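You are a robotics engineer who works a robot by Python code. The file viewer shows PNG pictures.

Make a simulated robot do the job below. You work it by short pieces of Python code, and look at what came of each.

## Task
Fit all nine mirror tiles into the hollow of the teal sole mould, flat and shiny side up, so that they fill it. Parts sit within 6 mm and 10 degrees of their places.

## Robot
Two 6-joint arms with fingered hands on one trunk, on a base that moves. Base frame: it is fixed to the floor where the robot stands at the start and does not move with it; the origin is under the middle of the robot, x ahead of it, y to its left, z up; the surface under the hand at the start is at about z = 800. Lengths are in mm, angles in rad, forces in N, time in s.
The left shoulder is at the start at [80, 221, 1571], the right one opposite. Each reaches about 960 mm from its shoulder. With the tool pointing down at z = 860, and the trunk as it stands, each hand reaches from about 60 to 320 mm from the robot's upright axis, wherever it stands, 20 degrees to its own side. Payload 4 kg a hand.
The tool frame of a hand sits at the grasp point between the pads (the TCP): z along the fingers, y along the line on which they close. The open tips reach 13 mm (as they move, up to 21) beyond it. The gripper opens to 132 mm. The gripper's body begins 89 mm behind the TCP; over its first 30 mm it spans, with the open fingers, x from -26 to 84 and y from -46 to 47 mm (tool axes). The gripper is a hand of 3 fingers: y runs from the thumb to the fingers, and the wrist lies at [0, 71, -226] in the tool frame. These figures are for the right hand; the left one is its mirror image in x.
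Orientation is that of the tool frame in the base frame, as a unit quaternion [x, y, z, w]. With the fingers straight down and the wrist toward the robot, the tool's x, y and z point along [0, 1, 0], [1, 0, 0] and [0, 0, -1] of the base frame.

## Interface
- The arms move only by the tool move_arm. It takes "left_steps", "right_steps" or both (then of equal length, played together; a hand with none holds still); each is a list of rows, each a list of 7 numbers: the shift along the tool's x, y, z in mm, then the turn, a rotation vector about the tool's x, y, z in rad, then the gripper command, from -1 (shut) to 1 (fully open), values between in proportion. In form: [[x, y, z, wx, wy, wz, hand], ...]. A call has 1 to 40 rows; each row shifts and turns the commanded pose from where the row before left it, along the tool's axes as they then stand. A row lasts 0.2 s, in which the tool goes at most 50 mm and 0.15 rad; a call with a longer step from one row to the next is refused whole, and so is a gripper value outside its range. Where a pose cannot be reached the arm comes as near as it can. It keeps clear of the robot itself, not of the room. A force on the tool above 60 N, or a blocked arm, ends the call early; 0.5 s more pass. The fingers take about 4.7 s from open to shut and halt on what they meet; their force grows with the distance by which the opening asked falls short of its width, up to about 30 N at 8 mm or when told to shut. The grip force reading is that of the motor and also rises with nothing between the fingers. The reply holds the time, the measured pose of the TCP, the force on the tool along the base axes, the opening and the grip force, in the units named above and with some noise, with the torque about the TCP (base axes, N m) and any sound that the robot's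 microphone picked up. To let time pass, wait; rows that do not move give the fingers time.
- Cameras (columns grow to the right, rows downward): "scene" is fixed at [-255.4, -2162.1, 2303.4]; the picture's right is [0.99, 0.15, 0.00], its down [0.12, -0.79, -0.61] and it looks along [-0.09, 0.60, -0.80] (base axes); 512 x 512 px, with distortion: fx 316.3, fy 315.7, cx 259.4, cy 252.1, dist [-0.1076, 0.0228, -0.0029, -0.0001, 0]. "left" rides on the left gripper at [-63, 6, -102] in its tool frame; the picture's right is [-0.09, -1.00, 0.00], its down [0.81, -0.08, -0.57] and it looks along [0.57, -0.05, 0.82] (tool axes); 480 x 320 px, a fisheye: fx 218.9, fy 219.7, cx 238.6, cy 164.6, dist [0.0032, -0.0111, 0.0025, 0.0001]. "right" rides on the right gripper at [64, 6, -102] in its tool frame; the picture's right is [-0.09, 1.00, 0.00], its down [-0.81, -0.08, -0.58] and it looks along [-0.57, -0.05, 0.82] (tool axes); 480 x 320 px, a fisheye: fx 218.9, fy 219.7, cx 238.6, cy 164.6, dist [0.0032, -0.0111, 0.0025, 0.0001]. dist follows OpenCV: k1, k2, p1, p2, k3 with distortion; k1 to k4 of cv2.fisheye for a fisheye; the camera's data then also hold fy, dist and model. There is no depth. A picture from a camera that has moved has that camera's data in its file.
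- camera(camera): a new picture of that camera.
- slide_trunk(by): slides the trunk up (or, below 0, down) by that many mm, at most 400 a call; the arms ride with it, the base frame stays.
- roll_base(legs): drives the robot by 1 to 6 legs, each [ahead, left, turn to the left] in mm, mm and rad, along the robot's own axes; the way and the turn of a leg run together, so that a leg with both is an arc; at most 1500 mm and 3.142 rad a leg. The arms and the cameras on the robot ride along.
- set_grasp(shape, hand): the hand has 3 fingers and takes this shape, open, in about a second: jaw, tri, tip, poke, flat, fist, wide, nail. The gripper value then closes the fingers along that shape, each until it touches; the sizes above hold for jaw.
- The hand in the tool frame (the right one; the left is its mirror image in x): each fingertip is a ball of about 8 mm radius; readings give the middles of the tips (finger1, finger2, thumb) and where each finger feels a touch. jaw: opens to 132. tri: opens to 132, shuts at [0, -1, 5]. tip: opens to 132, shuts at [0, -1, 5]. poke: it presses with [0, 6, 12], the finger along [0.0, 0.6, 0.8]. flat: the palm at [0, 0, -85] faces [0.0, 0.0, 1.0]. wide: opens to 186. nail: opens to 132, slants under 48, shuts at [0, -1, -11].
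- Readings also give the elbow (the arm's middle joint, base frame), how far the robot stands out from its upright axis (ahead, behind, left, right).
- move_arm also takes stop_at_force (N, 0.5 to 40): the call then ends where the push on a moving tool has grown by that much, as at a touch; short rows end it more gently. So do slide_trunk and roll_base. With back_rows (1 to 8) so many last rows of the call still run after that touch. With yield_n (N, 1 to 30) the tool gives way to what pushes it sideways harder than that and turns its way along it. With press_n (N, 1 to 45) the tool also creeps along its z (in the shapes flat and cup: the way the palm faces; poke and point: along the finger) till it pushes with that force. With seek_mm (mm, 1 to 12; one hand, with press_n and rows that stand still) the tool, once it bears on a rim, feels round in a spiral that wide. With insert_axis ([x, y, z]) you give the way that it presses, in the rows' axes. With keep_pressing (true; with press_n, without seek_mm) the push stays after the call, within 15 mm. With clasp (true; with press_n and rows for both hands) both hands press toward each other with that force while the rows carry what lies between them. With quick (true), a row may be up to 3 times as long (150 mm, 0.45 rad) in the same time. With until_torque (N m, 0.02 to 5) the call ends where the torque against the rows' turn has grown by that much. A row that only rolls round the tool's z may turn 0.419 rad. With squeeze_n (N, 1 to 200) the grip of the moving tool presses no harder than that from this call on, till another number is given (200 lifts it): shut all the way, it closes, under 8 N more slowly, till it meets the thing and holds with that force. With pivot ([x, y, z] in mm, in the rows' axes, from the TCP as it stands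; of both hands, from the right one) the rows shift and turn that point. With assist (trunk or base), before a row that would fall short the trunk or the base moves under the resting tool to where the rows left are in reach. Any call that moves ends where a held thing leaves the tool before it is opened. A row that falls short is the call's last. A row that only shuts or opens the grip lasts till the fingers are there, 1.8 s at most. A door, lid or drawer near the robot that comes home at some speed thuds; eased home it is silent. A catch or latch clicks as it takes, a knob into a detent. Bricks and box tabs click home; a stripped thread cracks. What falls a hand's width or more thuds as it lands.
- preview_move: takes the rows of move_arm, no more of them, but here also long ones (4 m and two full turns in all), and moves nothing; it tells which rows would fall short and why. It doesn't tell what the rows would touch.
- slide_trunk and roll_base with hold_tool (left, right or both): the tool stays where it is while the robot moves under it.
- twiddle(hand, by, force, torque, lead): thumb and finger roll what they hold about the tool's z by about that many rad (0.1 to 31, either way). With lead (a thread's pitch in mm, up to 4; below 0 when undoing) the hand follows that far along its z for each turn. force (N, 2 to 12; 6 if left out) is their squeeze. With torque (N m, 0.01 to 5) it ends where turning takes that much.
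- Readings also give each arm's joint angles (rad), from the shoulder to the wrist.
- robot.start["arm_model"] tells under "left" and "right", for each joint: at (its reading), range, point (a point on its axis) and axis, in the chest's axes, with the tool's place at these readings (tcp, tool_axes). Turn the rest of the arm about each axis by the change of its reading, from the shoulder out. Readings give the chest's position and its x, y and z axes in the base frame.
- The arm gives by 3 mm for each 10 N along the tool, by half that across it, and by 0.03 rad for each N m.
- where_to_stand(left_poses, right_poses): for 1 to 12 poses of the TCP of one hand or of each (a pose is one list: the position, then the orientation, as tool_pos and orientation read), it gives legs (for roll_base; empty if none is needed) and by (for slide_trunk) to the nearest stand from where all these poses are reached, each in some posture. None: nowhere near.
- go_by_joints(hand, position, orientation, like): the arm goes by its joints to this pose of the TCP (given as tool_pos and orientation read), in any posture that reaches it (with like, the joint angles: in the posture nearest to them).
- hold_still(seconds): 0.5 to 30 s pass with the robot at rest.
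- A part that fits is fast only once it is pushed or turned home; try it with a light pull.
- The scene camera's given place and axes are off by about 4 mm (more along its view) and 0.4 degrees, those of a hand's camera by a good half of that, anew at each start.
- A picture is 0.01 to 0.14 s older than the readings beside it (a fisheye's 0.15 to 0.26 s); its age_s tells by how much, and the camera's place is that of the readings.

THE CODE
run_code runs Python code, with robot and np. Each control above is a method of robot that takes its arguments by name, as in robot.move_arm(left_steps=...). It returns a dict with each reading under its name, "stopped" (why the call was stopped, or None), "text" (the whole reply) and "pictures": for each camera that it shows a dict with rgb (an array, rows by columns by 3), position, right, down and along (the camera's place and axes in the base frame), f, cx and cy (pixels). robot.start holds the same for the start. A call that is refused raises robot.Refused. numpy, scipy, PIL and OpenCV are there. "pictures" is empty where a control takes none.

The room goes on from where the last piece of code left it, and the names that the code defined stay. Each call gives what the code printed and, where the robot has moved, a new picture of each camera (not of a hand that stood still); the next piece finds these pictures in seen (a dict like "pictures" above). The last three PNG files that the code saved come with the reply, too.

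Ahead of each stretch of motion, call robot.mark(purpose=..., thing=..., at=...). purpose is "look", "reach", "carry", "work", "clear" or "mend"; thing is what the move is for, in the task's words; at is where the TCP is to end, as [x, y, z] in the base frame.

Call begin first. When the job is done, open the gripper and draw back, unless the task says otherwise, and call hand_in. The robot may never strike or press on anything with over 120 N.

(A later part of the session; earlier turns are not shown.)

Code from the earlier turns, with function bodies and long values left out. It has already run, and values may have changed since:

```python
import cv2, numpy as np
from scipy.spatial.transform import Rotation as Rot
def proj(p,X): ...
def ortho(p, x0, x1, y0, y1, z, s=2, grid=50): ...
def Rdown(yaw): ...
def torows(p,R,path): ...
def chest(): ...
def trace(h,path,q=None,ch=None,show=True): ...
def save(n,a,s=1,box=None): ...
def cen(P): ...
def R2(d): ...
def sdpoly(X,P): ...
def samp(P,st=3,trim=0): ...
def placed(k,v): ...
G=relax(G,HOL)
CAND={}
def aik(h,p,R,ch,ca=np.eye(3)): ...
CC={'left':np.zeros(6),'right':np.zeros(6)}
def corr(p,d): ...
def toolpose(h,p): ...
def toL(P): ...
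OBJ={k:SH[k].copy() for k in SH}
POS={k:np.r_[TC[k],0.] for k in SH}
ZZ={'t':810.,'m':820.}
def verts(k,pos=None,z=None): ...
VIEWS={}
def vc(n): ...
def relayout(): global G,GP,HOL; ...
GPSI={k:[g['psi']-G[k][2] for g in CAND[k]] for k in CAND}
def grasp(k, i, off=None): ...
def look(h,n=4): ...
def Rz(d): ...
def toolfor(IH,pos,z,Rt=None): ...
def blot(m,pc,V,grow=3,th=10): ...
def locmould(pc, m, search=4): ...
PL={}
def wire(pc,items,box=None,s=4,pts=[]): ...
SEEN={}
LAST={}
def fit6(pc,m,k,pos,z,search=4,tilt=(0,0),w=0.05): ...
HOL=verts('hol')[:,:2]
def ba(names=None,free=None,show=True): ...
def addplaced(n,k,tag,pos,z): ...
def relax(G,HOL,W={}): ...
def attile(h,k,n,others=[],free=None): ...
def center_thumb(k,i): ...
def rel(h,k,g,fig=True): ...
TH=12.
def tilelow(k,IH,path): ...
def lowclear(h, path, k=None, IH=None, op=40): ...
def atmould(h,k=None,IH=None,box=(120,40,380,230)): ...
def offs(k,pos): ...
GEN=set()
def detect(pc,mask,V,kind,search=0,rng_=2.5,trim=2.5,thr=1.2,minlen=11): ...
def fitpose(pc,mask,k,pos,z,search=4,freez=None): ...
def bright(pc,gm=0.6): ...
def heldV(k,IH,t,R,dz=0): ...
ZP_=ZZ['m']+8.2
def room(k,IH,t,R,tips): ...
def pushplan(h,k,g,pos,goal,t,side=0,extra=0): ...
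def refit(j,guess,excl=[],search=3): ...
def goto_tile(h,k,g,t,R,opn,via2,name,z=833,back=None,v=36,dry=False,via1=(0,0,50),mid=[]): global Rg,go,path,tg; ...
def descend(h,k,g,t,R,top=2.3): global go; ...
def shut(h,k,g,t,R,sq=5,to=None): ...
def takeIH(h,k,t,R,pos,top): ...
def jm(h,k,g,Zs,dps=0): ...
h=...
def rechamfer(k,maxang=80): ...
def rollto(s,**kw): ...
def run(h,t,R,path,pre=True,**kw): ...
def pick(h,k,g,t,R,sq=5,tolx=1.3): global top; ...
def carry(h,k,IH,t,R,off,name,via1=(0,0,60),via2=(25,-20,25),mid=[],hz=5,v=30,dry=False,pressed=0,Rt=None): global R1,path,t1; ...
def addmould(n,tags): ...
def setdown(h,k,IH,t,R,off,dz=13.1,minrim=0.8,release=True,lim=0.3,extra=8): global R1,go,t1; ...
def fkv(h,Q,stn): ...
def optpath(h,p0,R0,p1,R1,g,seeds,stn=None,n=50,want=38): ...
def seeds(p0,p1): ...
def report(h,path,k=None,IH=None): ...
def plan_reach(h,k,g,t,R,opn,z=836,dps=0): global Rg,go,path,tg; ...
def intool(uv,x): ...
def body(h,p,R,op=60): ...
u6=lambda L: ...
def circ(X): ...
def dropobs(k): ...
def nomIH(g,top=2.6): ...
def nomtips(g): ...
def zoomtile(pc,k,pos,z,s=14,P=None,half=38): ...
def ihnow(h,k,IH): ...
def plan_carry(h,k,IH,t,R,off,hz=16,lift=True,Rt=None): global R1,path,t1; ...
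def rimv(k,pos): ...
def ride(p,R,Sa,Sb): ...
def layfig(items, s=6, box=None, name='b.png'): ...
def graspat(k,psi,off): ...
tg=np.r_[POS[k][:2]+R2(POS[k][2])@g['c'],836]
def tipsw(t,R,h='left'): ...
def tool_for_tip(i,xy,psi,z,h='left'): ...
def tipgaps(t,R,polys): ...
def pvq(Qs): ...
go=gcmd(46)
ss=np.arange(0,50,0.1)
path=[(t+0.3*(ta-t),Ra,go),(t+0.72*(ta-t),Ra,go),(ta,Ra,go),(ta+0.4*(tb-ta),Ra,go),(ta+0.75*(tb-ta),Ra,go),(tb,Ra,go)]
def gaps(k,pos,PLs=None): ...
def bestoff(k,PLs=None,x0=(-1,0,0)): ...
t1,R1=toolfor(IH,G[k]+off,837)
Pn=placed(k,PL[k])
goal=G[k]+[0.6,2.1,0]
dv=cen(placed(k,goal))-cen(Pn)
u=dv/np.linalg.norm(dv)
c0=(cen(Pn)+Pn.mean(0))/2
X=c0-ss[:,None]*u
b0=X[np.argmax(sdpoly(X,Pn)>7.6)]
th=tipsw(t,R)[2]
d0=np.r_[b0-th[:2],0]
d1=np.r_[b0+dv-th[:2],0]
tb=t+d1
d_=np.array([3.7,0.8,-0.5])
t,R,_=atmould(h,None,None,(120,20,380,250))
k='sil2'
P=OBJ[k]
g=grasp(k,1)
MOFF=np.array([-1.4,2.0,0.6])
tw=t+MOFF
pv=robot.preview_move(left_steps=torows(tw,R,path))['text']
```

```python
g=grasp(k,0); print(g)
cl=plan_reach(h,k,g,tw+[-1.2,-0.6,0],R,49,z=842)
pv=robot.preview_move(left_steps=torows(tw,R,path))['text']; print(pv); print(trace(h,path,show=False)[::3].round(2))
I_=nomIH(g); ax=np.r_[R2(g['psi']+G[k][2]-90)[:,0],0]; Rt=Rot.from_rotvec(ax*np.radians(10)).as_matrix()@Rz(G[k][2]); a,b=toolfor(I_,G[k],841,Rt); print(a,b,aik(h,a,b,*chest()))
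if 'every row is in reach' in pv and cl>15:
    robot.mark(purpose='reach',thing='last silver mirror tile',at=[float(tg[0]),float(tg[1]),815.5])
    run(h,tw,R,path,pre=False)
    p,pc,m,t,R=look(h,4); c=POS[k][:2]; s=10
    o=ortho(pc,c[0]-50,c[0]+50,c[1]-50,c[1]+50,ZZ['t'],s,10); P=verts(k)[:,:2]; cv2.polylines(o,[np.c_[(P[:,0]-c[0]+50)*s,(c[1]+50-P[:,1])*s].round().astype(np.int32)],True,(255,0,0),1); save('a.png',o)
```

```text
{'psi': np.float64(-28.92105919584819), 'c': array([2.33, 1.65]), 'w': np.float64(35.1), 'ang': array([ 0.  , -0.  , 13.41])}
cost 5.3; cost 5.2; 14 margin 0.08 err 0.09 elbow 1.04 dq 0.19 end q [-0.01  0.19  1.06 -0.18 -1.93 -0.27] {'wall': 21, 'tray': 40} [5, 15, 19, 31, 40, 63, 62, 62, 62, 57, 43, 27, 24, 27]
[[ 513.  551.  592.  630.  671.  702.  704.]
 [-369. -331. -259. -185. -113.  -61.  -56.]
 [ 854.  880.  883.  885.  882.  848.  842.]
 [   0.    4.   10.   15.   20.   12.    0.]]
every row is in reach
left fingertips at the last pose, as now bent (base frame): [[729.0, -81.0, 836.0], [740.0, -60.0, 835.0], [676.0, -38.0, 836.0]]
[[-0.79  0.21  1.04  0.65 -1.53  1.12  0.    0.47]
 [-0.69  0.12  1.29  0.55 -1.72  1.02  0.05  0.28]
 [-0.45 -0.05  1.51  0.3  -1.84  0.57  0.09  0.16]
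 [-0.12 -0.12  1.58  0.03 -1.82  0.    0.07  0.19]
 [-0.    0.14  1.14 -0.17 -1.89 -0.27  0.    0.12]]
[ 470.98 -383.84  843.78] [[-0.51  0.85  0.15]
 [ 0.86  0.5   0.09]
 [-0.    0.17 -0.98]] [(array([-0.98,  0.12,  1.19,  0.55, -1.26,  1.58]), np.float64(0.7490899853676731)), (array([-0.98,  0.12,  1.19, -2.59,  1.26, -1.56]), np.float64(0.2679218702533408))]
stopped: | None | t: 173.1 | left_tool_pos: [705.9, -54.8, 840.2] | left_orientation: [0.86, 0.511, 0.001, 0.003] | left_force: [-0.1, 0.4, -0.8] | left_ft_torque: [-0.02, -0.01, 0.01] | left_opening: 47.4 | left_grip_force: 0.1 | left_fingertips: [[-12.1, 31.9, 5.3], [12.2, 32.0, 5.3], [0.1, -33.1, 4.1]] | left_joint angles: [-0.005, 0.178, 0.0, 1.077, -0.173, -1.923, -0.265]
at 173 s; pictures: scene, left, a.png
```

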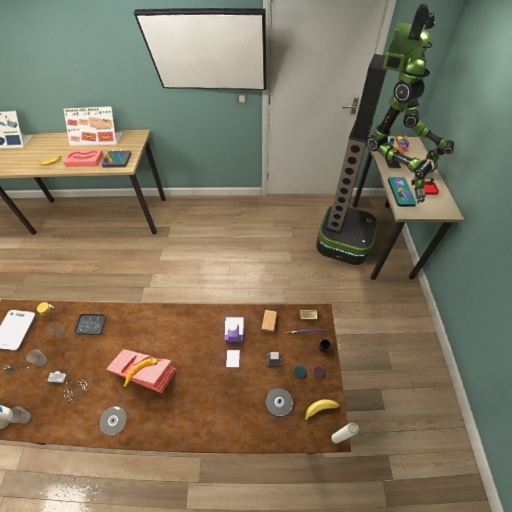

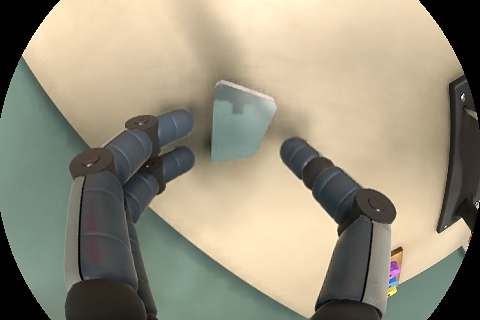

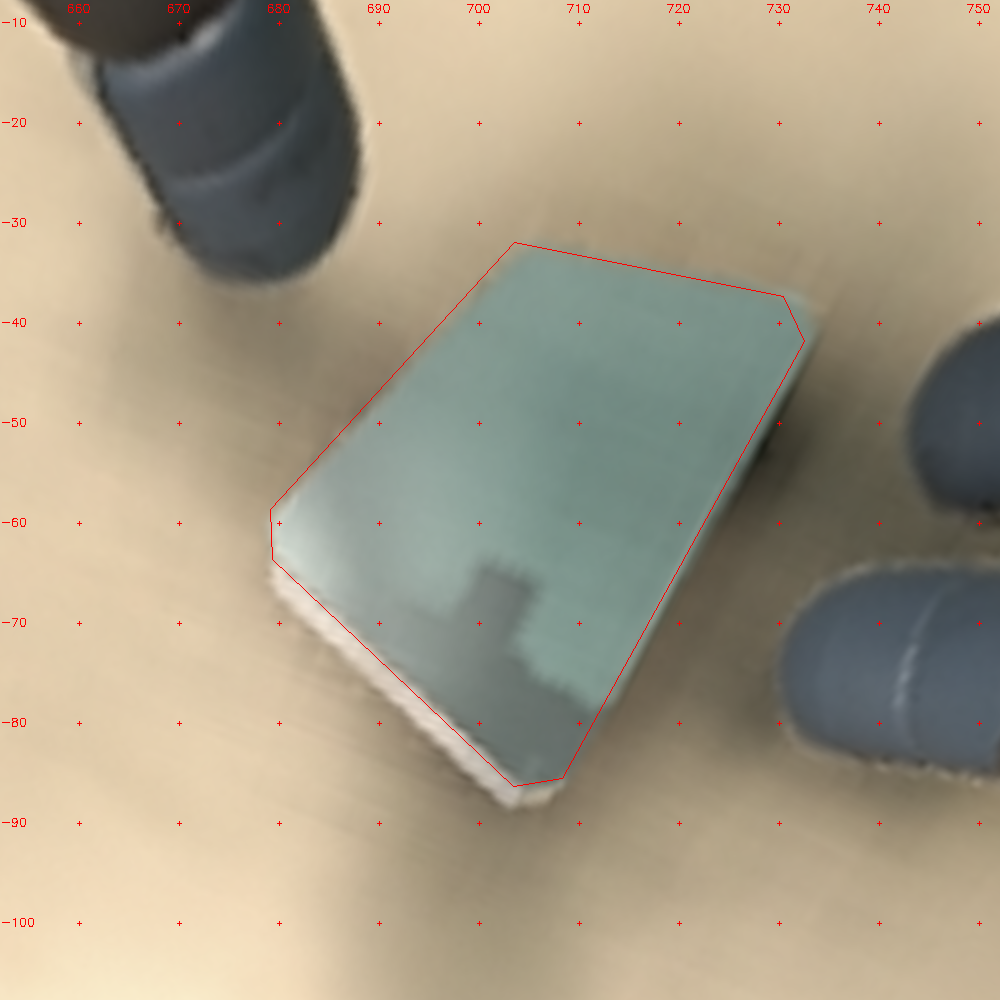

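```python
print(GEN)
t,R=attile(h,k,'l12'); pc=vc('l12'); save('b.png',wire(pc,[],(195,70,295,170),10,[VIEWS['l12']['obs'][k]]))
relayout(); print(bestoff(k)); print({j:offs(j,PL[j]) for j in PL})
```

```text
{'sil1'}
CC {'left': array([ 0.67,  0.62,  4.26, -0.15,  0.02,  0.01]), 'right': array([ 1.2 ,  0.52, -5.09, -0.1 ,  0.33, -0.  ])}
z [812.76 825.17 833.62] [0.4  0.4  0.43]
l12 [ 0.62 -0.24 -0.63  0.01  0.02  0.01] {'sil2': 0.17}
tcp [705.88 -56.08 840.77] edges [ 5.   32.98  5.   49.82  5.   27.52 36.27] [-177.65 -132.49  -80.87  -29.25   25.04   79.33  137.2 ]
gap [0.94 1.12] rms 0.29893828657237836
(array([ 0.65, -0.12,  0.57]), {'rim': 1.6, 'yel': 2.2, 'grn1': 7.8, 'blu1': 7.3, 'grn2': 1.9, 'pur2': 1.6})
{'pur1': array([-1.21, -1.08,  0.57]), 'sil1': array([ 1.14,  1.03, -0.18]), 'yel': array([-1.38,  0.09,  0.26]), 'grn1': array([0.94, 1.34, 0.46]), 'blu2': array([-0.29,  2.62,  0.25]), 'blu1': array([ 1.19, -0.29,  0.09]), 'grn2': array([ 0.91, -1.26,  2.01]), 'pur2': array([0.03, 2.27, 0.35])}
at 173 s; pictures: a.png, b.png
```

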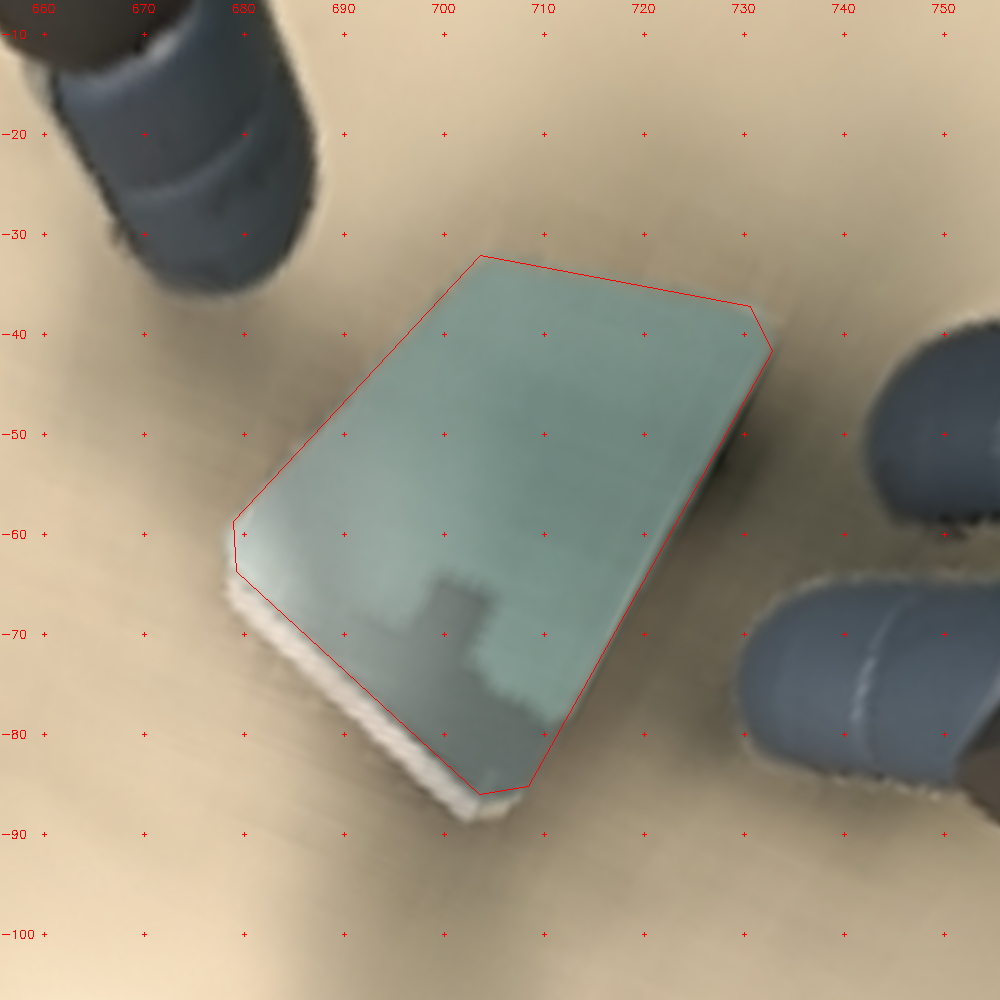

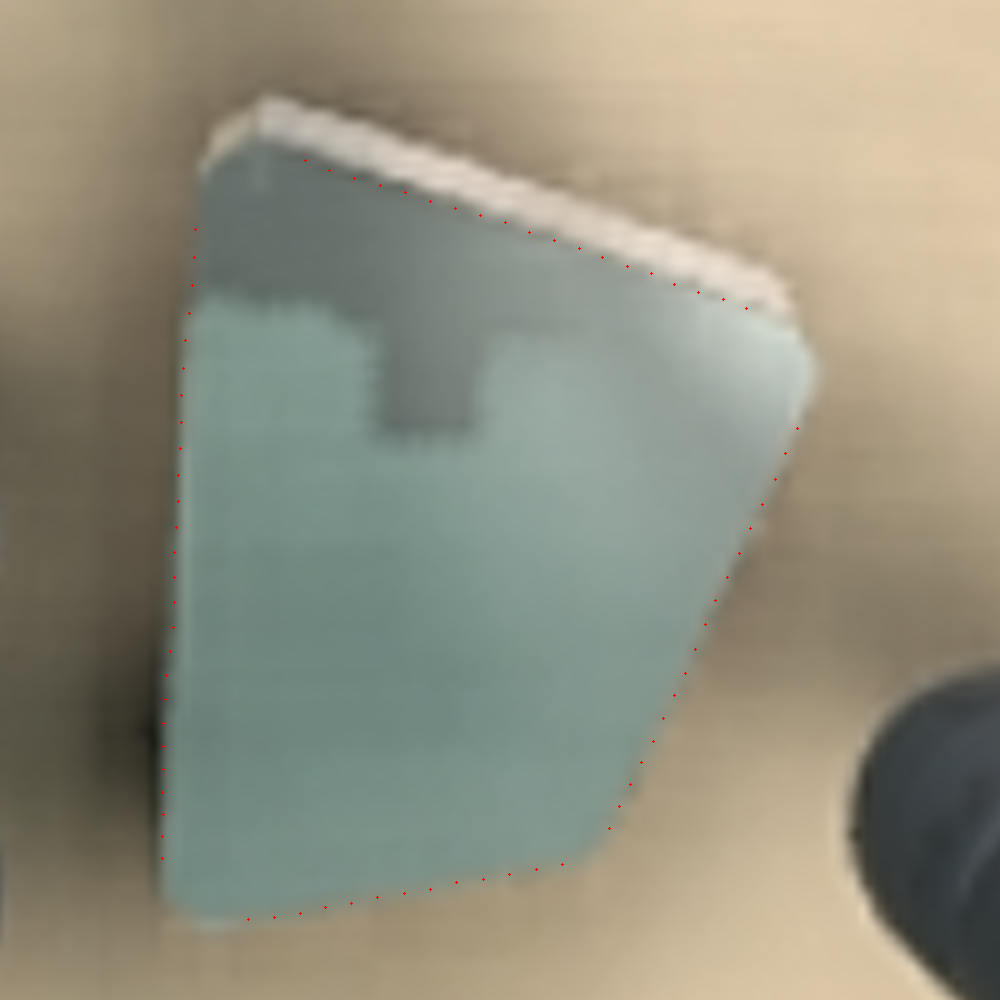

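```python
g=grasp(k,0); print(g); Rx=lambda a:Rot.from_rotvec([np.radians(a),0,0]).as_matrix()
tg=np.r_[POS[k][:2]+R2(POS[k][2])@g['c'],ZZ['t']+3.0]; Rg=Rdown(g['psi']+POS[k][2])@Rx(-1.4); dz=t[2]-tg[2]
r=run(h,t,R,[(tg+[0,0,dz*s],Rg,go) for s in (0.78,0.42,0.13,0)]); t,R,pos,z,c=rel(h,k,g)
```

```text
{'psi': np.float64(-29.25448575328813), 'c': array([2.42, 1.76]), 'w': np.float64(35.1), 'ang': array([ 0.  , -0.  , 13.55])}
stopped: | None | t: 174.3 | left_tool_pos: [705.4, -54.3, 817.5] | left_orientation: [0.862, 0.506, 0.006, 0.011] | left_force: [-0.1, -0.6, -0.4] | left_ft_torque: [0.01, -0.01, 0.01] | left_opening: 47.4 | left_grip_force: 0.1 | left_fingertips: [[-12.1, 31.9, 5.3], [12.2, 32.0, 5.3], [0.1, -33.1, 4.1]] | left_joint angles: [-0.003, 0.197, 0.0, 0.981, -0.173, -1.827, -0.258]
tcp [704.71 -53.98 817.71] tile [-0.91  1.19 -0.14] 811.3 res 0.12 | grasp point in tool [-1.25 -0.68  6.42] yaw err -0.3 tilt [0.   1.24]
at 174 s; pictures: scene, left, a.png
```

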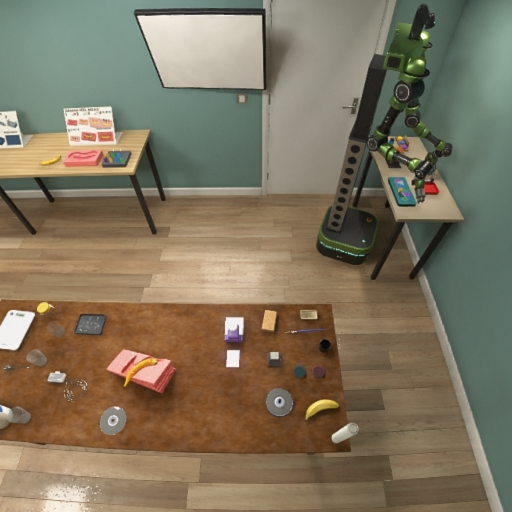

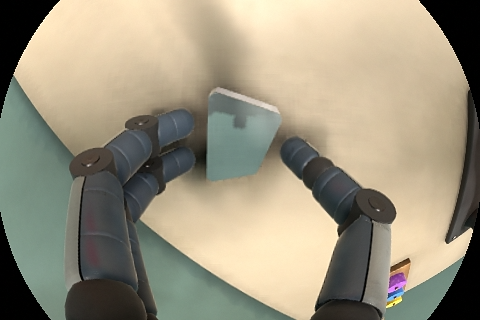

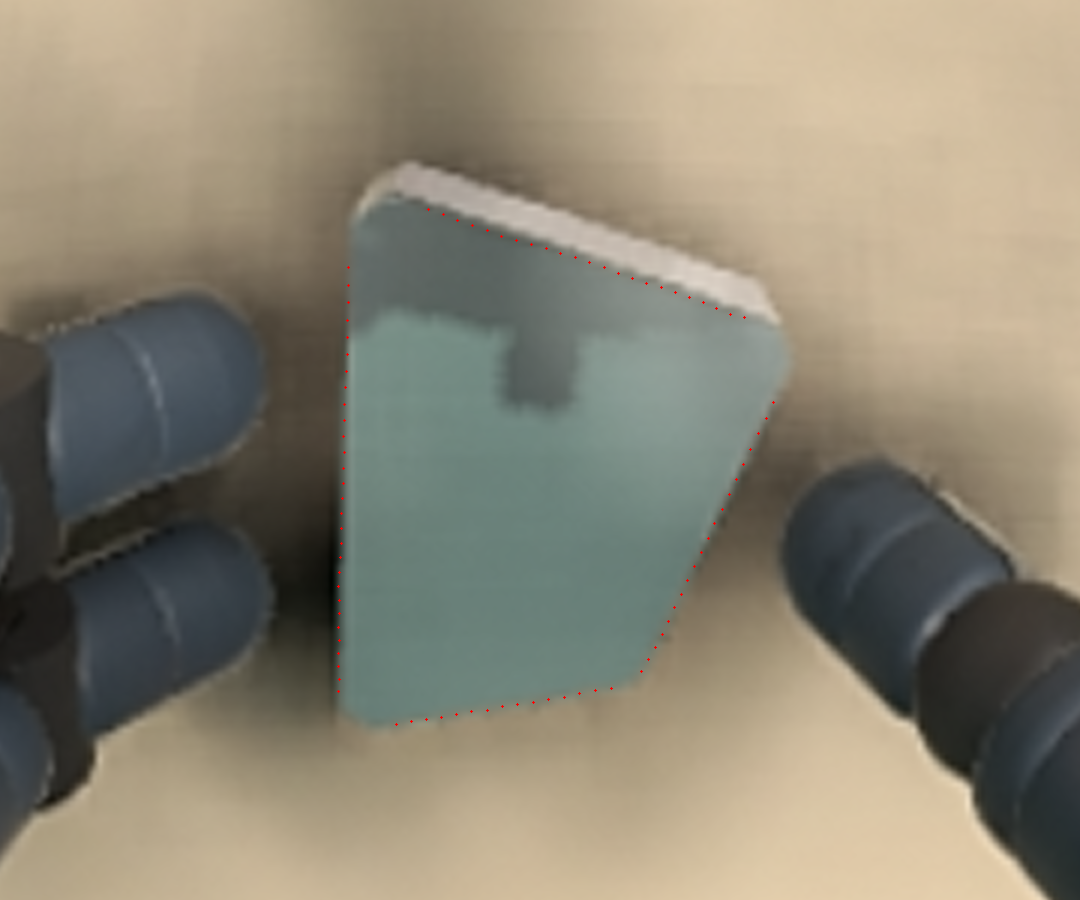

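```python
to=t+R@[-1.0,-0.3,3.0]; run(h,t,R,[(to,R,go)],pre=False); t,R,pos,z,c=rel(h,k,g)
```

```text
stopped: | None | t: 174.9 | left_tool_pos: [706.6, -55.0, 814.1] | left_orientation: [0.862, 0.506, 0.006, 0.01] | left_force: [0.0, 0.5, 2.5] | left_ft_torque: [0.05, 0.06, -0.01] | left_opening: 47.6 | left_grip_force: 0.1 | left_fingertips: [[-12.1, 31.9, 5.3], [12.2, 32.0, 5.3], [0.1, -33.1, 4.1]] | left_touch: [-, -, [0.0, -35.4, 14.1]] | left_joint angles: [-0.005, 0.201, 0.0, 0.969, -0.173, -1.82, -0.257]
tcp [704.92 -53.3  815.91] tile [ 0.13  1.47 -0.11] 811.8 res 0.12 | grasp point in tool [-1.19  0.28  4.13] yaw err -0.3 tilt [0.1  1.34]
at 175 s; pictures: scene, a.png
```

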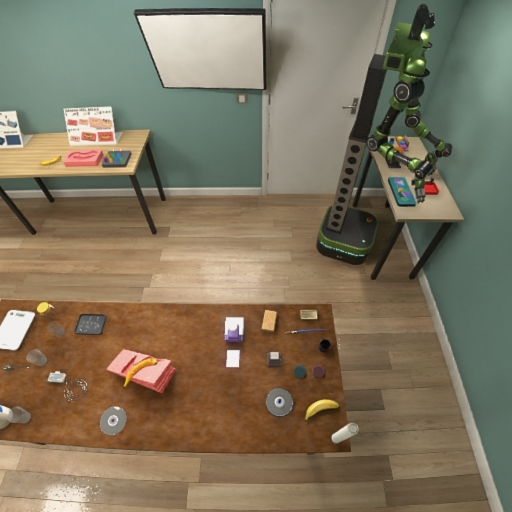

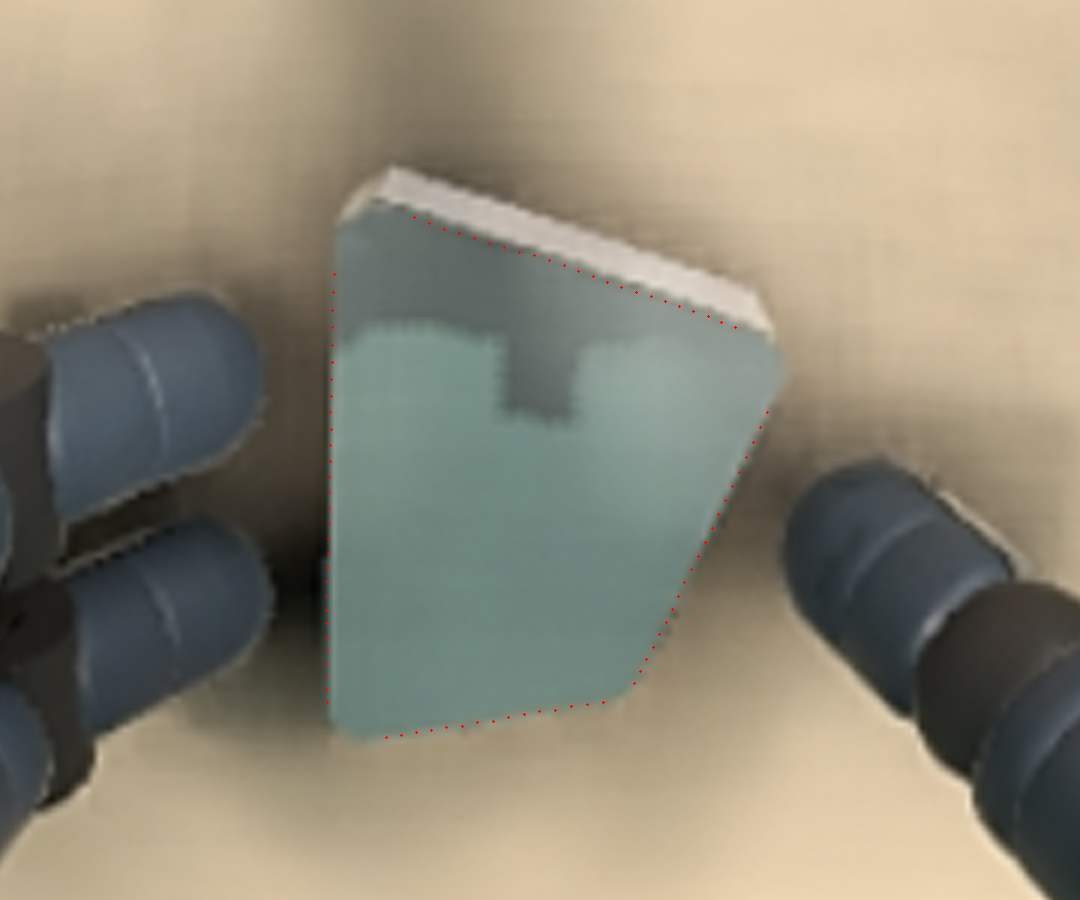

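```python
run(h,t,R,[(t,R,-1)],pre=False,squeeze_n=4.5); t,R,pos,z,c=rel(h,k,g)
x6,Vt,o,e6=fit6(LAST['pc'],LAST['m'],k,pos,z,2); print(x6,e6)
```

```text
stopped: | None | t: 176.2 | left_tool_pos: [706.1, -55.0, 813.6] | left_orientation: [0.862, 0.507, 0.005, 0.009] | left_force: [0.4, 0.2, 2.9] | left_mean force: [-0.89, 0.43, 3.34] | left_ft_torque: [-0.01, 0.07, 0.02] | left_opening: 32.5 | left_grip_force: 4.4 | left_fingertips: [[-11.3, 21.2, 4.7], [12.1, 21.7, 5.3], [0.8, -26.1, 4.0]] | left_touch: [[-12.1, 16.2, 4.9], [11.6, 15.0, 4.3], [-0.8, -21.8, 7.9]] | left_joint angles: [-0.005, 0.202, 0.0, 0.965, -0.173, -1.82, -0.255]
tcp [704.46 -53.35 815.49] tile [-2.41  2.56  0.76] 812.5 res 0.09 | grasp point in tool [-1.19 -2.1   2.91] yaw err 0.6 tilt [0.09 1.24]
[699.69 -55.23 812.65   0.8   -0.08   0.13] 0.026798848567390617
at 176 s; pictures: scene, left, a.png
```

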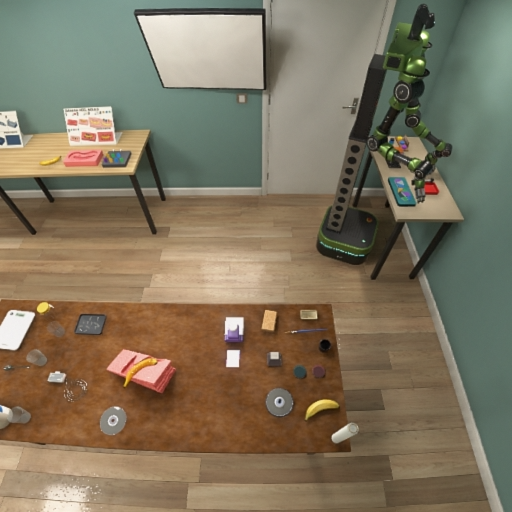

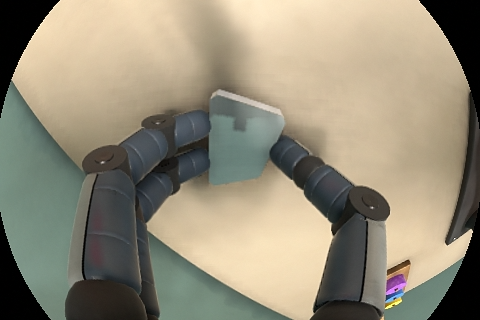

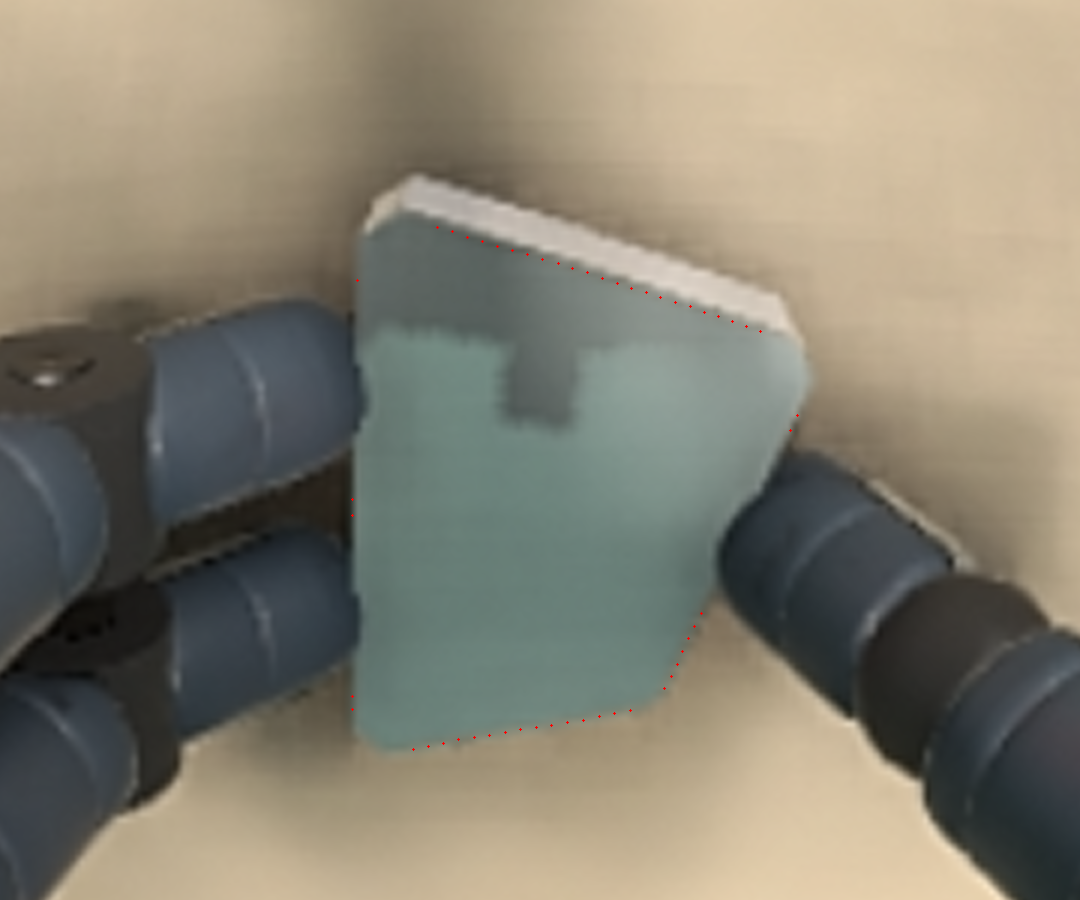

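```python
IH=takeIH(h,k,t,R,pos,2.8); off,gp=bestoff(k); print(off,gp)
def Rtile(pos,tl): ax=np.r_[R2(g['psi']+pos[2]-90)[:,0],0]; return Rot.from_rotvec(ax*np.radians(tl)).as_matrix()@Rz(pos[2])
TL=9.0; yv=R2(g['psi']+G[k][2])[:,0]; offT=off+np.r_[-12*np.sin(np.radians(TL))*yv,0]
cl=plan_carry(h,k,IH,t,R,offT,hz=20,Rt=Rtile(G[k]+off,TL))
pv=robot.preview_move(left_steps=torows(t,R,path))['text']; print(pv); print(heldV(k,IH,t1,R1,-TH))
print(LAST['pc'].keys())
```

```text
[ 0.65 -0.12  0.57] {'rim': 1.6, 'yel': 2.2, 'grn1': 7.8, 'blu1': 7.3, 'grn2': 1.9, 'pur2': 1.6}
cost 2.6; cost 2.5; 16 margin 0.15 err 0.09 elbow 0.96 dq 0.18 end q [-0.99  0.1   1.26  0.53 -1.3   1.62] {'wall': 24, 'tray': 45} [3, 9, 12, 24, 40, 55, 64, 67, 67, 67, 42, 42, 32, 28, 22, 11]
[[ 704.  702.  679.  639.  595.  550.  505.  470.]
 [ -53.  -79. -130. -187. -242. -296. -349. -381.]
 [ 824.  843.  878.  890.  888.  887.  881.  860.]
 [   1.    9.   15.   15.   12.   10.   10.   10.]]
every row is in reach
left fingertips at the last pose, as now bent (base frame): [[494.0, -381.0, 856.0], [482.0, -361.0, 856.0], [447.0, -395.0, 849.0]]
[[ 460.36 -405.11  841.56]
 [ 464.76 -407.44  841.97]
 [ 495.87 -397.72  846.99]
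 [ 497.61 -393.08  847.6 ]
 [ 472.14 -350.26  847.6 ]
 [ 467.2  -349.8   846.97]
 [ 449.54 -370.51  842.89]]
dict_keys(['position', 'right', 'down', 'along', 'f', 'cx', 'cy', 'fy', 'dist', 'model', 'age_s', 'rgb'])
at 176 s; pictures: scene
```

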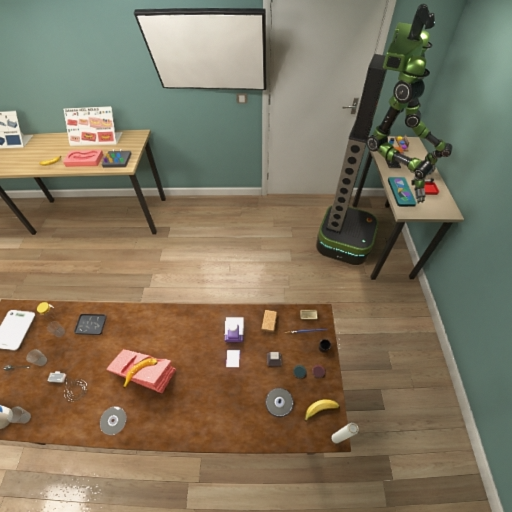

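```python
def tilecam(pc,IH,t,R):
    A=R@IH[1]; X=t+R@IH[0]; q=dict(pc); q['position']=A.T@(np.array(pc['position'])-X)
    for a in ('right','down','along'): q[a]=A.T@np.array(pc[a])
    return q
def blot3(m,pc,V,grow=3):
    hh=cv2.convexHull(proj(pc,V).round().astype(np.int32)); cv2.fillPoly(m,[hh],0); cv2.polylines(m,[hh],True,0,2*grow)
def room3(k,IH,t,R):
    B=heldV(k,IH,t,R,-TH); X=np.vstack([samp(B[:,:2],2),B[:,:2]])
    return dict(rim=round(float(-sdpoly(X,HOL).max()),2),**{j:round(float(min(sdpoly(X,placed(j,PL[j])).min(),sdpoly(placed(j,PL[j]),B[:,:2]).min())),2) for j in ('yel','grn2','pur2')},z=B[:,2].round(1),tips=(tipsw(t,R)[:,2]-10).round(1))
def atlast(IH,box=(130,30,370,250),upd_=True):
    p,pc,m,t,R=look(h,6); q=tilecam(pc,IH,t,R); pos,_,e,o=fitpose(q,m,k,[0,0,0],0,2); x6=fit6(q,m,k,pos,0,1)[0]; print('slip',pos,'res %.2f'%e,'6dof',x6)
    if upd_: IH=(IH[0]+IH[1]@np.r_[pos[:2],0],IH[1]@Rz(pos[2]))
    m2=m.copy(); blot3(m2,pc,np.vstack([heldV(k,IH,t,R),heldV(k,IH,t,R,-TH)]),4); m3=m2.copy()
    for j in PL: blot(m2,pc,verts(j,PL[j],ZP_))
    d,ob=locmould(pc,m2); p2=corr(p,d); pc=corr(p2,CC[h]); t,R=toolpose(h,p2); pts=list(ob.values())+[o]; print('tcp',t,'tilt',np.degrees(R[2,:2]))
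    for j in PL:
        try:
            pj,_,e,o=fitpose(pc,m3,j,PL[j],ZP_,2); print(' ',j,'off',offs(j,pj),'moved',pj-PL[j],'res %.2f'%e,np.unique(o['E'])); pts.append(o); SEEN[j]=pj
        except Exception: print(' ',j,'not seen')
    print(room3(k,IH,t,R)); LAST.update(p=p,pc=pc,m=m,m2=m2,m3=m3)
    save('a.png',wire(pc,[(verts('hol'),(255,255,0))]+[(verts(j,PL[j],ZP_),(0,255,255)) for j in ('yel','grn2','pur2')]+[(heldV(k,IH,t,R),(255,0,255))],box,5,pts)); return t,R,IH
robot.mark(purpose='carry',thing='last silver mirror tile',at=[float(t1[0]),float(t1[1]),844.5])
run(h,t,R,path,pre=False); GEN.add('sil2'); IH0=IH; t,R,_=atlast(IH,upd_=False)
```

```text
stopped: | None | t: 180.0 | left_tool_pos: [468.4, -384.6, 859.5] | left_orientation: [0.498, 0.863, 0.079, 0.042] | left_force: [0.1, 0.5, 0.1] | left_ft_torque: [0.0, -0.02, 0.0] | left_opening: 30.7 | left_grip_force: 3.1 | left_fingertips: [[-12.0, 22.9, 4.1], [12.1, 21.7, 5.3], [0.8, -26.1, 4.0]] | left_touch: [[-11.5, 16.2, 3.7], [11.9, 14.8, 5.1], [-1.3, -19.0, 4.5]] | left_joint angles: [-1.002, 0.101, 0.0, 1.262, 0.527, -1.3, 1.632]
slip [ 0.01 -0.6   0.22] res 0.16 6dof [ 0.15 -0.72  0.    0.4   1.12  0.8 ]
mould fix [ 0.48 -2.42 -0.46  0.09 -0.19  0.28] res 0.04 167
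tcp [ 470.57 -384.31  859.52] tilt [ 0.31 10.33]
  pur1 off [-1.21 -1.07 -0.08] moved [ 0.03 -0.02 -0.65] res 0.17 [0 1 2 4]
  sil1 off [1.12 2.04 0.62] moved [0.02 0.95 0.79] res 0.03 [1 6]
  yel off [-1.01  1.67  0.78] moved [0.41 1.62 0.52] res 0.11 [1 3]
  grn1 not seen
  blu2 off [ 0.1   2.94 -0.12] moved [ 0.36  0.29 -0.37] res 0.09 [2 4 5]
  blu1 off [1.23 0.37 0.46] moved [0.05 0.65 0.37] res 0.18 [1 3 4 6]
  grn2 off [ 0.97 -0.92  1.89] moved [ 0.07  0.35 -0.13] res 0.54 [1 4 6]
  pur2 off [0.42 2.92 0.88] moved [0.35 0.67 0.53] res 0.02 [1 7]
{'rim': 0.78, 'yel': 2.84, 'grn2': 0.47, 'pur2': 2.76, 'z': array([841.2, 841.6, 846.7, 847.3, 847.5, 846.8, 842.7]), 'tips': array([849.6, 848.3, 840.9])}
at 180 s; pictures: scene, left, a.png
```

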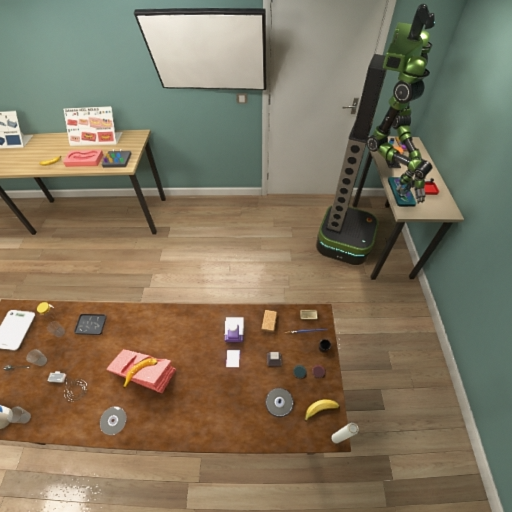

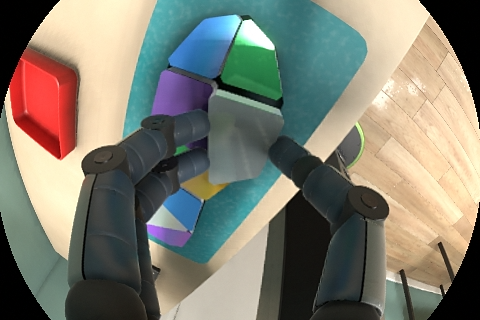

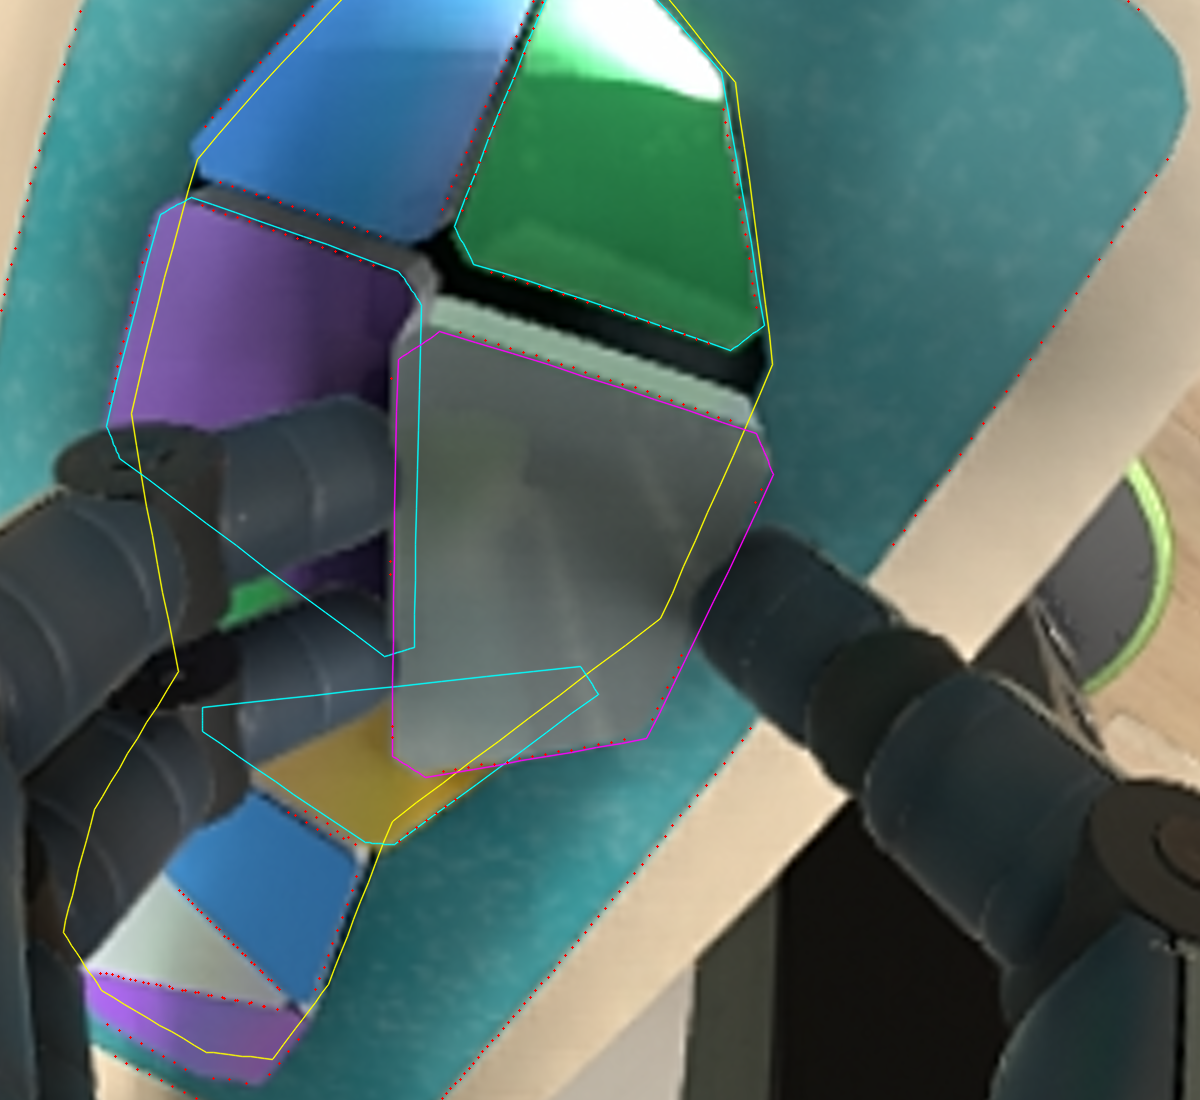

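```python
t1=t+[0.5,0.4,-5.0]; run(h,t,R,[(t+0.6*(t1-t),R1,-1),(t1,R1,-1)],pre=False); t,R,IH=atlast(IH0)
```

```text
stopped: | None | t: 180.8 | left_tool_pos: [470.8, -382.5, 855.2] | left_orientation: [0.494, 0.865, 0.076, 0.045] | left_force: [-0.6, 0.0, -0.2] | left_ft_torque: [-0.01, -0.01, 0.0] | left_opening: 30.2 | left_grip_force: 2.8 | left_fingertips: [[-12.0, 21.4, 5.6], [12.1, 21.7, 5.3], [0.8, -26.1, 4.0]] | left_touch: [[-11.7, 15.6, 4.8], [10.9, 14.1, 4.6], [-1.8, -19.0, 5.1]] | left_joint angles: [-0.998, 0.098, 0.0, 1.25, 0.534, -1.279, 1.623]
slip [-0.53 -0.88  0.58] res 0.21 6dof [-0.26 -0.57 -0.6   0.34  1.98 -1.51]
mould fix [ 1.06 -1.48 -0.53 -0.   -0.16  0.2 ] res 0.04 167
tcp [ 471.23 -383.94  855.55] tilt [-0.16 10.09]
  pur1 off [-1.2  -1.11  0.1 ] moved [ 0.03 -0.05 -0.47] res 0.06 [0 1 2 4]
  sil1 off [1.2  2.03 0.44] moved [0.08 0.95 0.62] res 0.02 [1 6]
  yel off [-1.05  1.64  0.28] moved [0.33 1.56 0.01] res 0.02 [1 3]
  grn1 not seen
  blu2 off [0.04 3.1  0.03] moved [ 0.31  0.47 -0.22] res 0.16 [2 4 5]
  blu1 off [1.23 0.37 0.46] moved [0.06 0.64 0.37] res 0.20 [1 3 4 6]
  grn2 off [ 0.65 -0.22  2.5 ] moved [-0.29  1.    0.48] res 0.13 [1 4 6]
  pur2 off [0.41 2.9  0.84] moved [0.34 0.65 0.49] res 0.03 [1 7]
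{'rim': 1.78, 'yel': 3.71, 'grn2': -0.12, 'pur2': 2.03, 'z': array([837.5, 837.9, 842.9, 843.5, 843.2, 842.5, 838.5]), 'tips': array([843.8, 844.1, 837. ])}
at 181 s; pictures: scene, left, a.png
```

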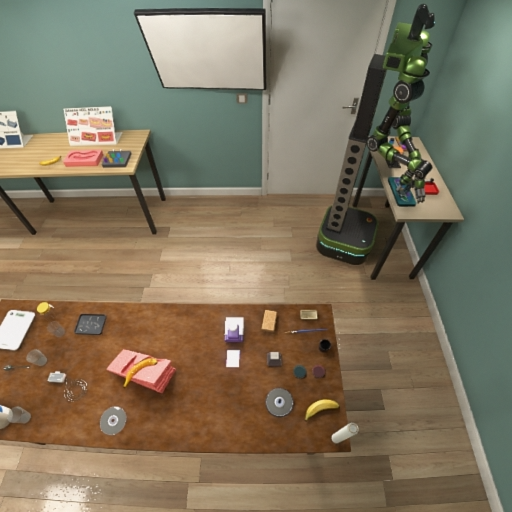

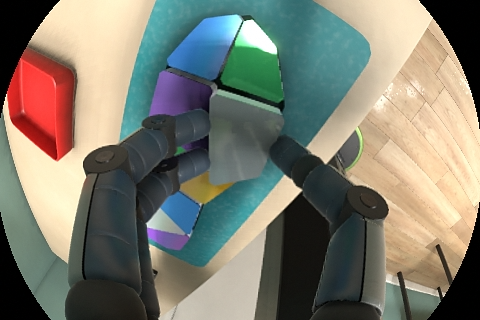

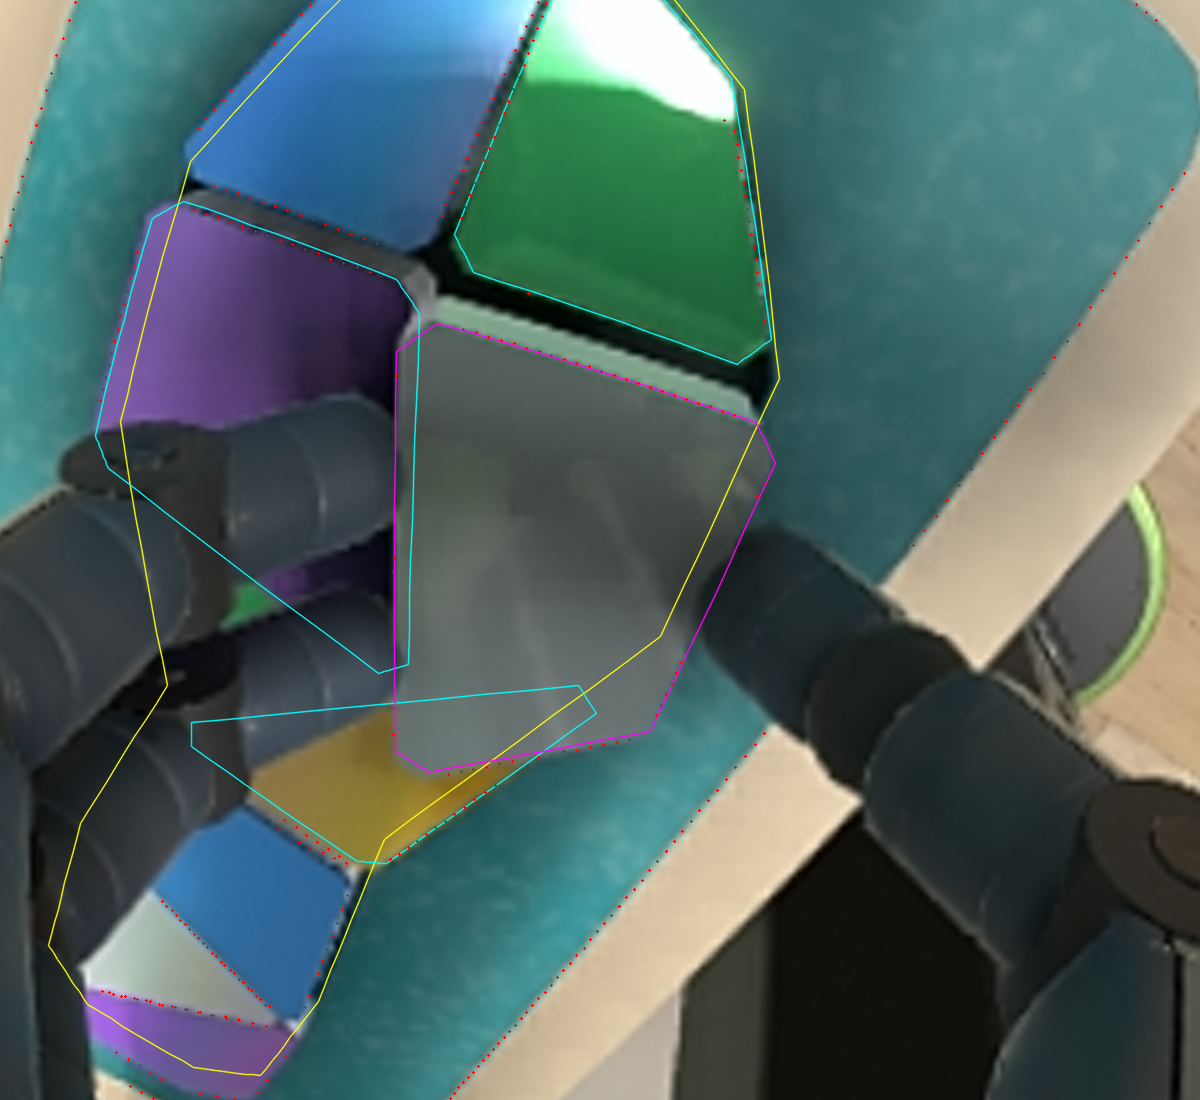

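```python
IHm=(IH0[0]+IH0[1]@[-0.15,-0.3,0],IH0[1]@Rz(0.2)); BIAS=np.array([0.1,0.55,0])
def bestmove(IH,t,R):
    def ev(x):
        Rr=Rz(x[2])@R; r=room3(k,IH,t-BIAS+[x[0],x[1],0],Rr); return [r[j] for j in ('rim','yel','grn2','pur2')]
    best=max(((np.array([a,b,c_]),-np.log(np.exp(-3*np.array(ev((a,b,c_)))).sum())) for a in np.arange(-2,2.1,0.4) for b in np.arange(-2,2.9,0.4) for c_ in (-1,-0.5,0,0.5,1)),key=lambda r:r[1])[0]
    print('now',ev((0,0,0)),'best',best,ev(best)); return best
b_=bestmove(IHm,t,R)
t1=t+[b_[0],b_[1],-2.6]; Rr=Rz(b_[2]*0.5)@R; run(h,t,R,[(t+0.6*(t1-t),Rr,-1),(t1,Rr,-1)],pre=False); t,R,_=atlast(IHm,upd_=False); b_=bestmove(IHm,t,R)
```

```text
now [1.54, 3.51, -0.06, 2.46] best [-0.4  2.  -0.5] [1.61, 2.08, 1.8, 1.87]
stopped: | None | t: 181.5 | left_tool_pos: [469.6, -380.1, 849.4] | left_orientation: [0.494, 0.865, 0.076, 0.044] | left_force: [-1.1, -0.3, -0.8] | left_ft_torque: [-0.02, 0.02, 0.02] | left_opening: 30.2 | left_grip_force: 3.0 | left_fingertips: [[-12.0, 21.4, 5.6], [12.1, 21.7, 5.3], [0.8, -26.1, 4.0]] | left_touch: [[-12.8, 15.9, 5.1], [10.2, 15.3, 4.9], [-2.5, -19.0, 4.4]] | left_joint angles: [-0.998, 0.096, 0.0, 1.239, 0.536, -1.269, 1.618]
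slip [-0.43 -0.61  0.54] res 0.34 6dof [-0.21 -0.39 -0.33  0.21  1.67 -1.48]
mould fix [ 0.39 -1.86 -1.91  0.1  -0.1   0.14] res 0.02 168
tcp [ 470.78 -382.46  851.62] tilt [-0.13 10.14]
  pur1 off [-1.13 -0.97  0.04] moved [ 0.1   0.09 -0.54] res 0.03 [0 1 2 4]
  sil1 off [1.08 2.04 0.41] moved [-0.03  0.96  0.59] res 0.04 [1 6]
  yel off [-1.09  1.62  0.44] moved [0.3  1.54 0.17] res 0.05 [1 3]
  grn1 not seen
  blu2 off [-0.    3.16  0.09] moved [ 0.28  0.53 -0.16] res 0.08 [2 4 5]
  blu1 off [1.16 0.3  0.36] moved [-0.01  0.58  0.27] res 0.19 [1 3 4 6]
  grn2 off [ 0.93 -0.98  1.86] moved [ 0.03  0.29 -0.15] res 0.39 [1 4 6]
  pur2 off [0.41 2.88 0.78] moved [0.35 0.63 0.43] res 0.04 [1 7]
{'rim': 1.63, 'yel': 1.91, 'grn2': 2.0, 'pur2': 1.69, 'z': array([833.5, 834. , 839. , 839.6, 839.3, 838.6, 834.6]), 'tips': array([839.9, 840.2, 833.1])}
now [1.57, 2.19, 1.51, 2.06] best [-0.   0.4 -0.5] [1.56, 2.12, 1.72, 1.97]
at 181 s; pictures: scene, left, a.png
```

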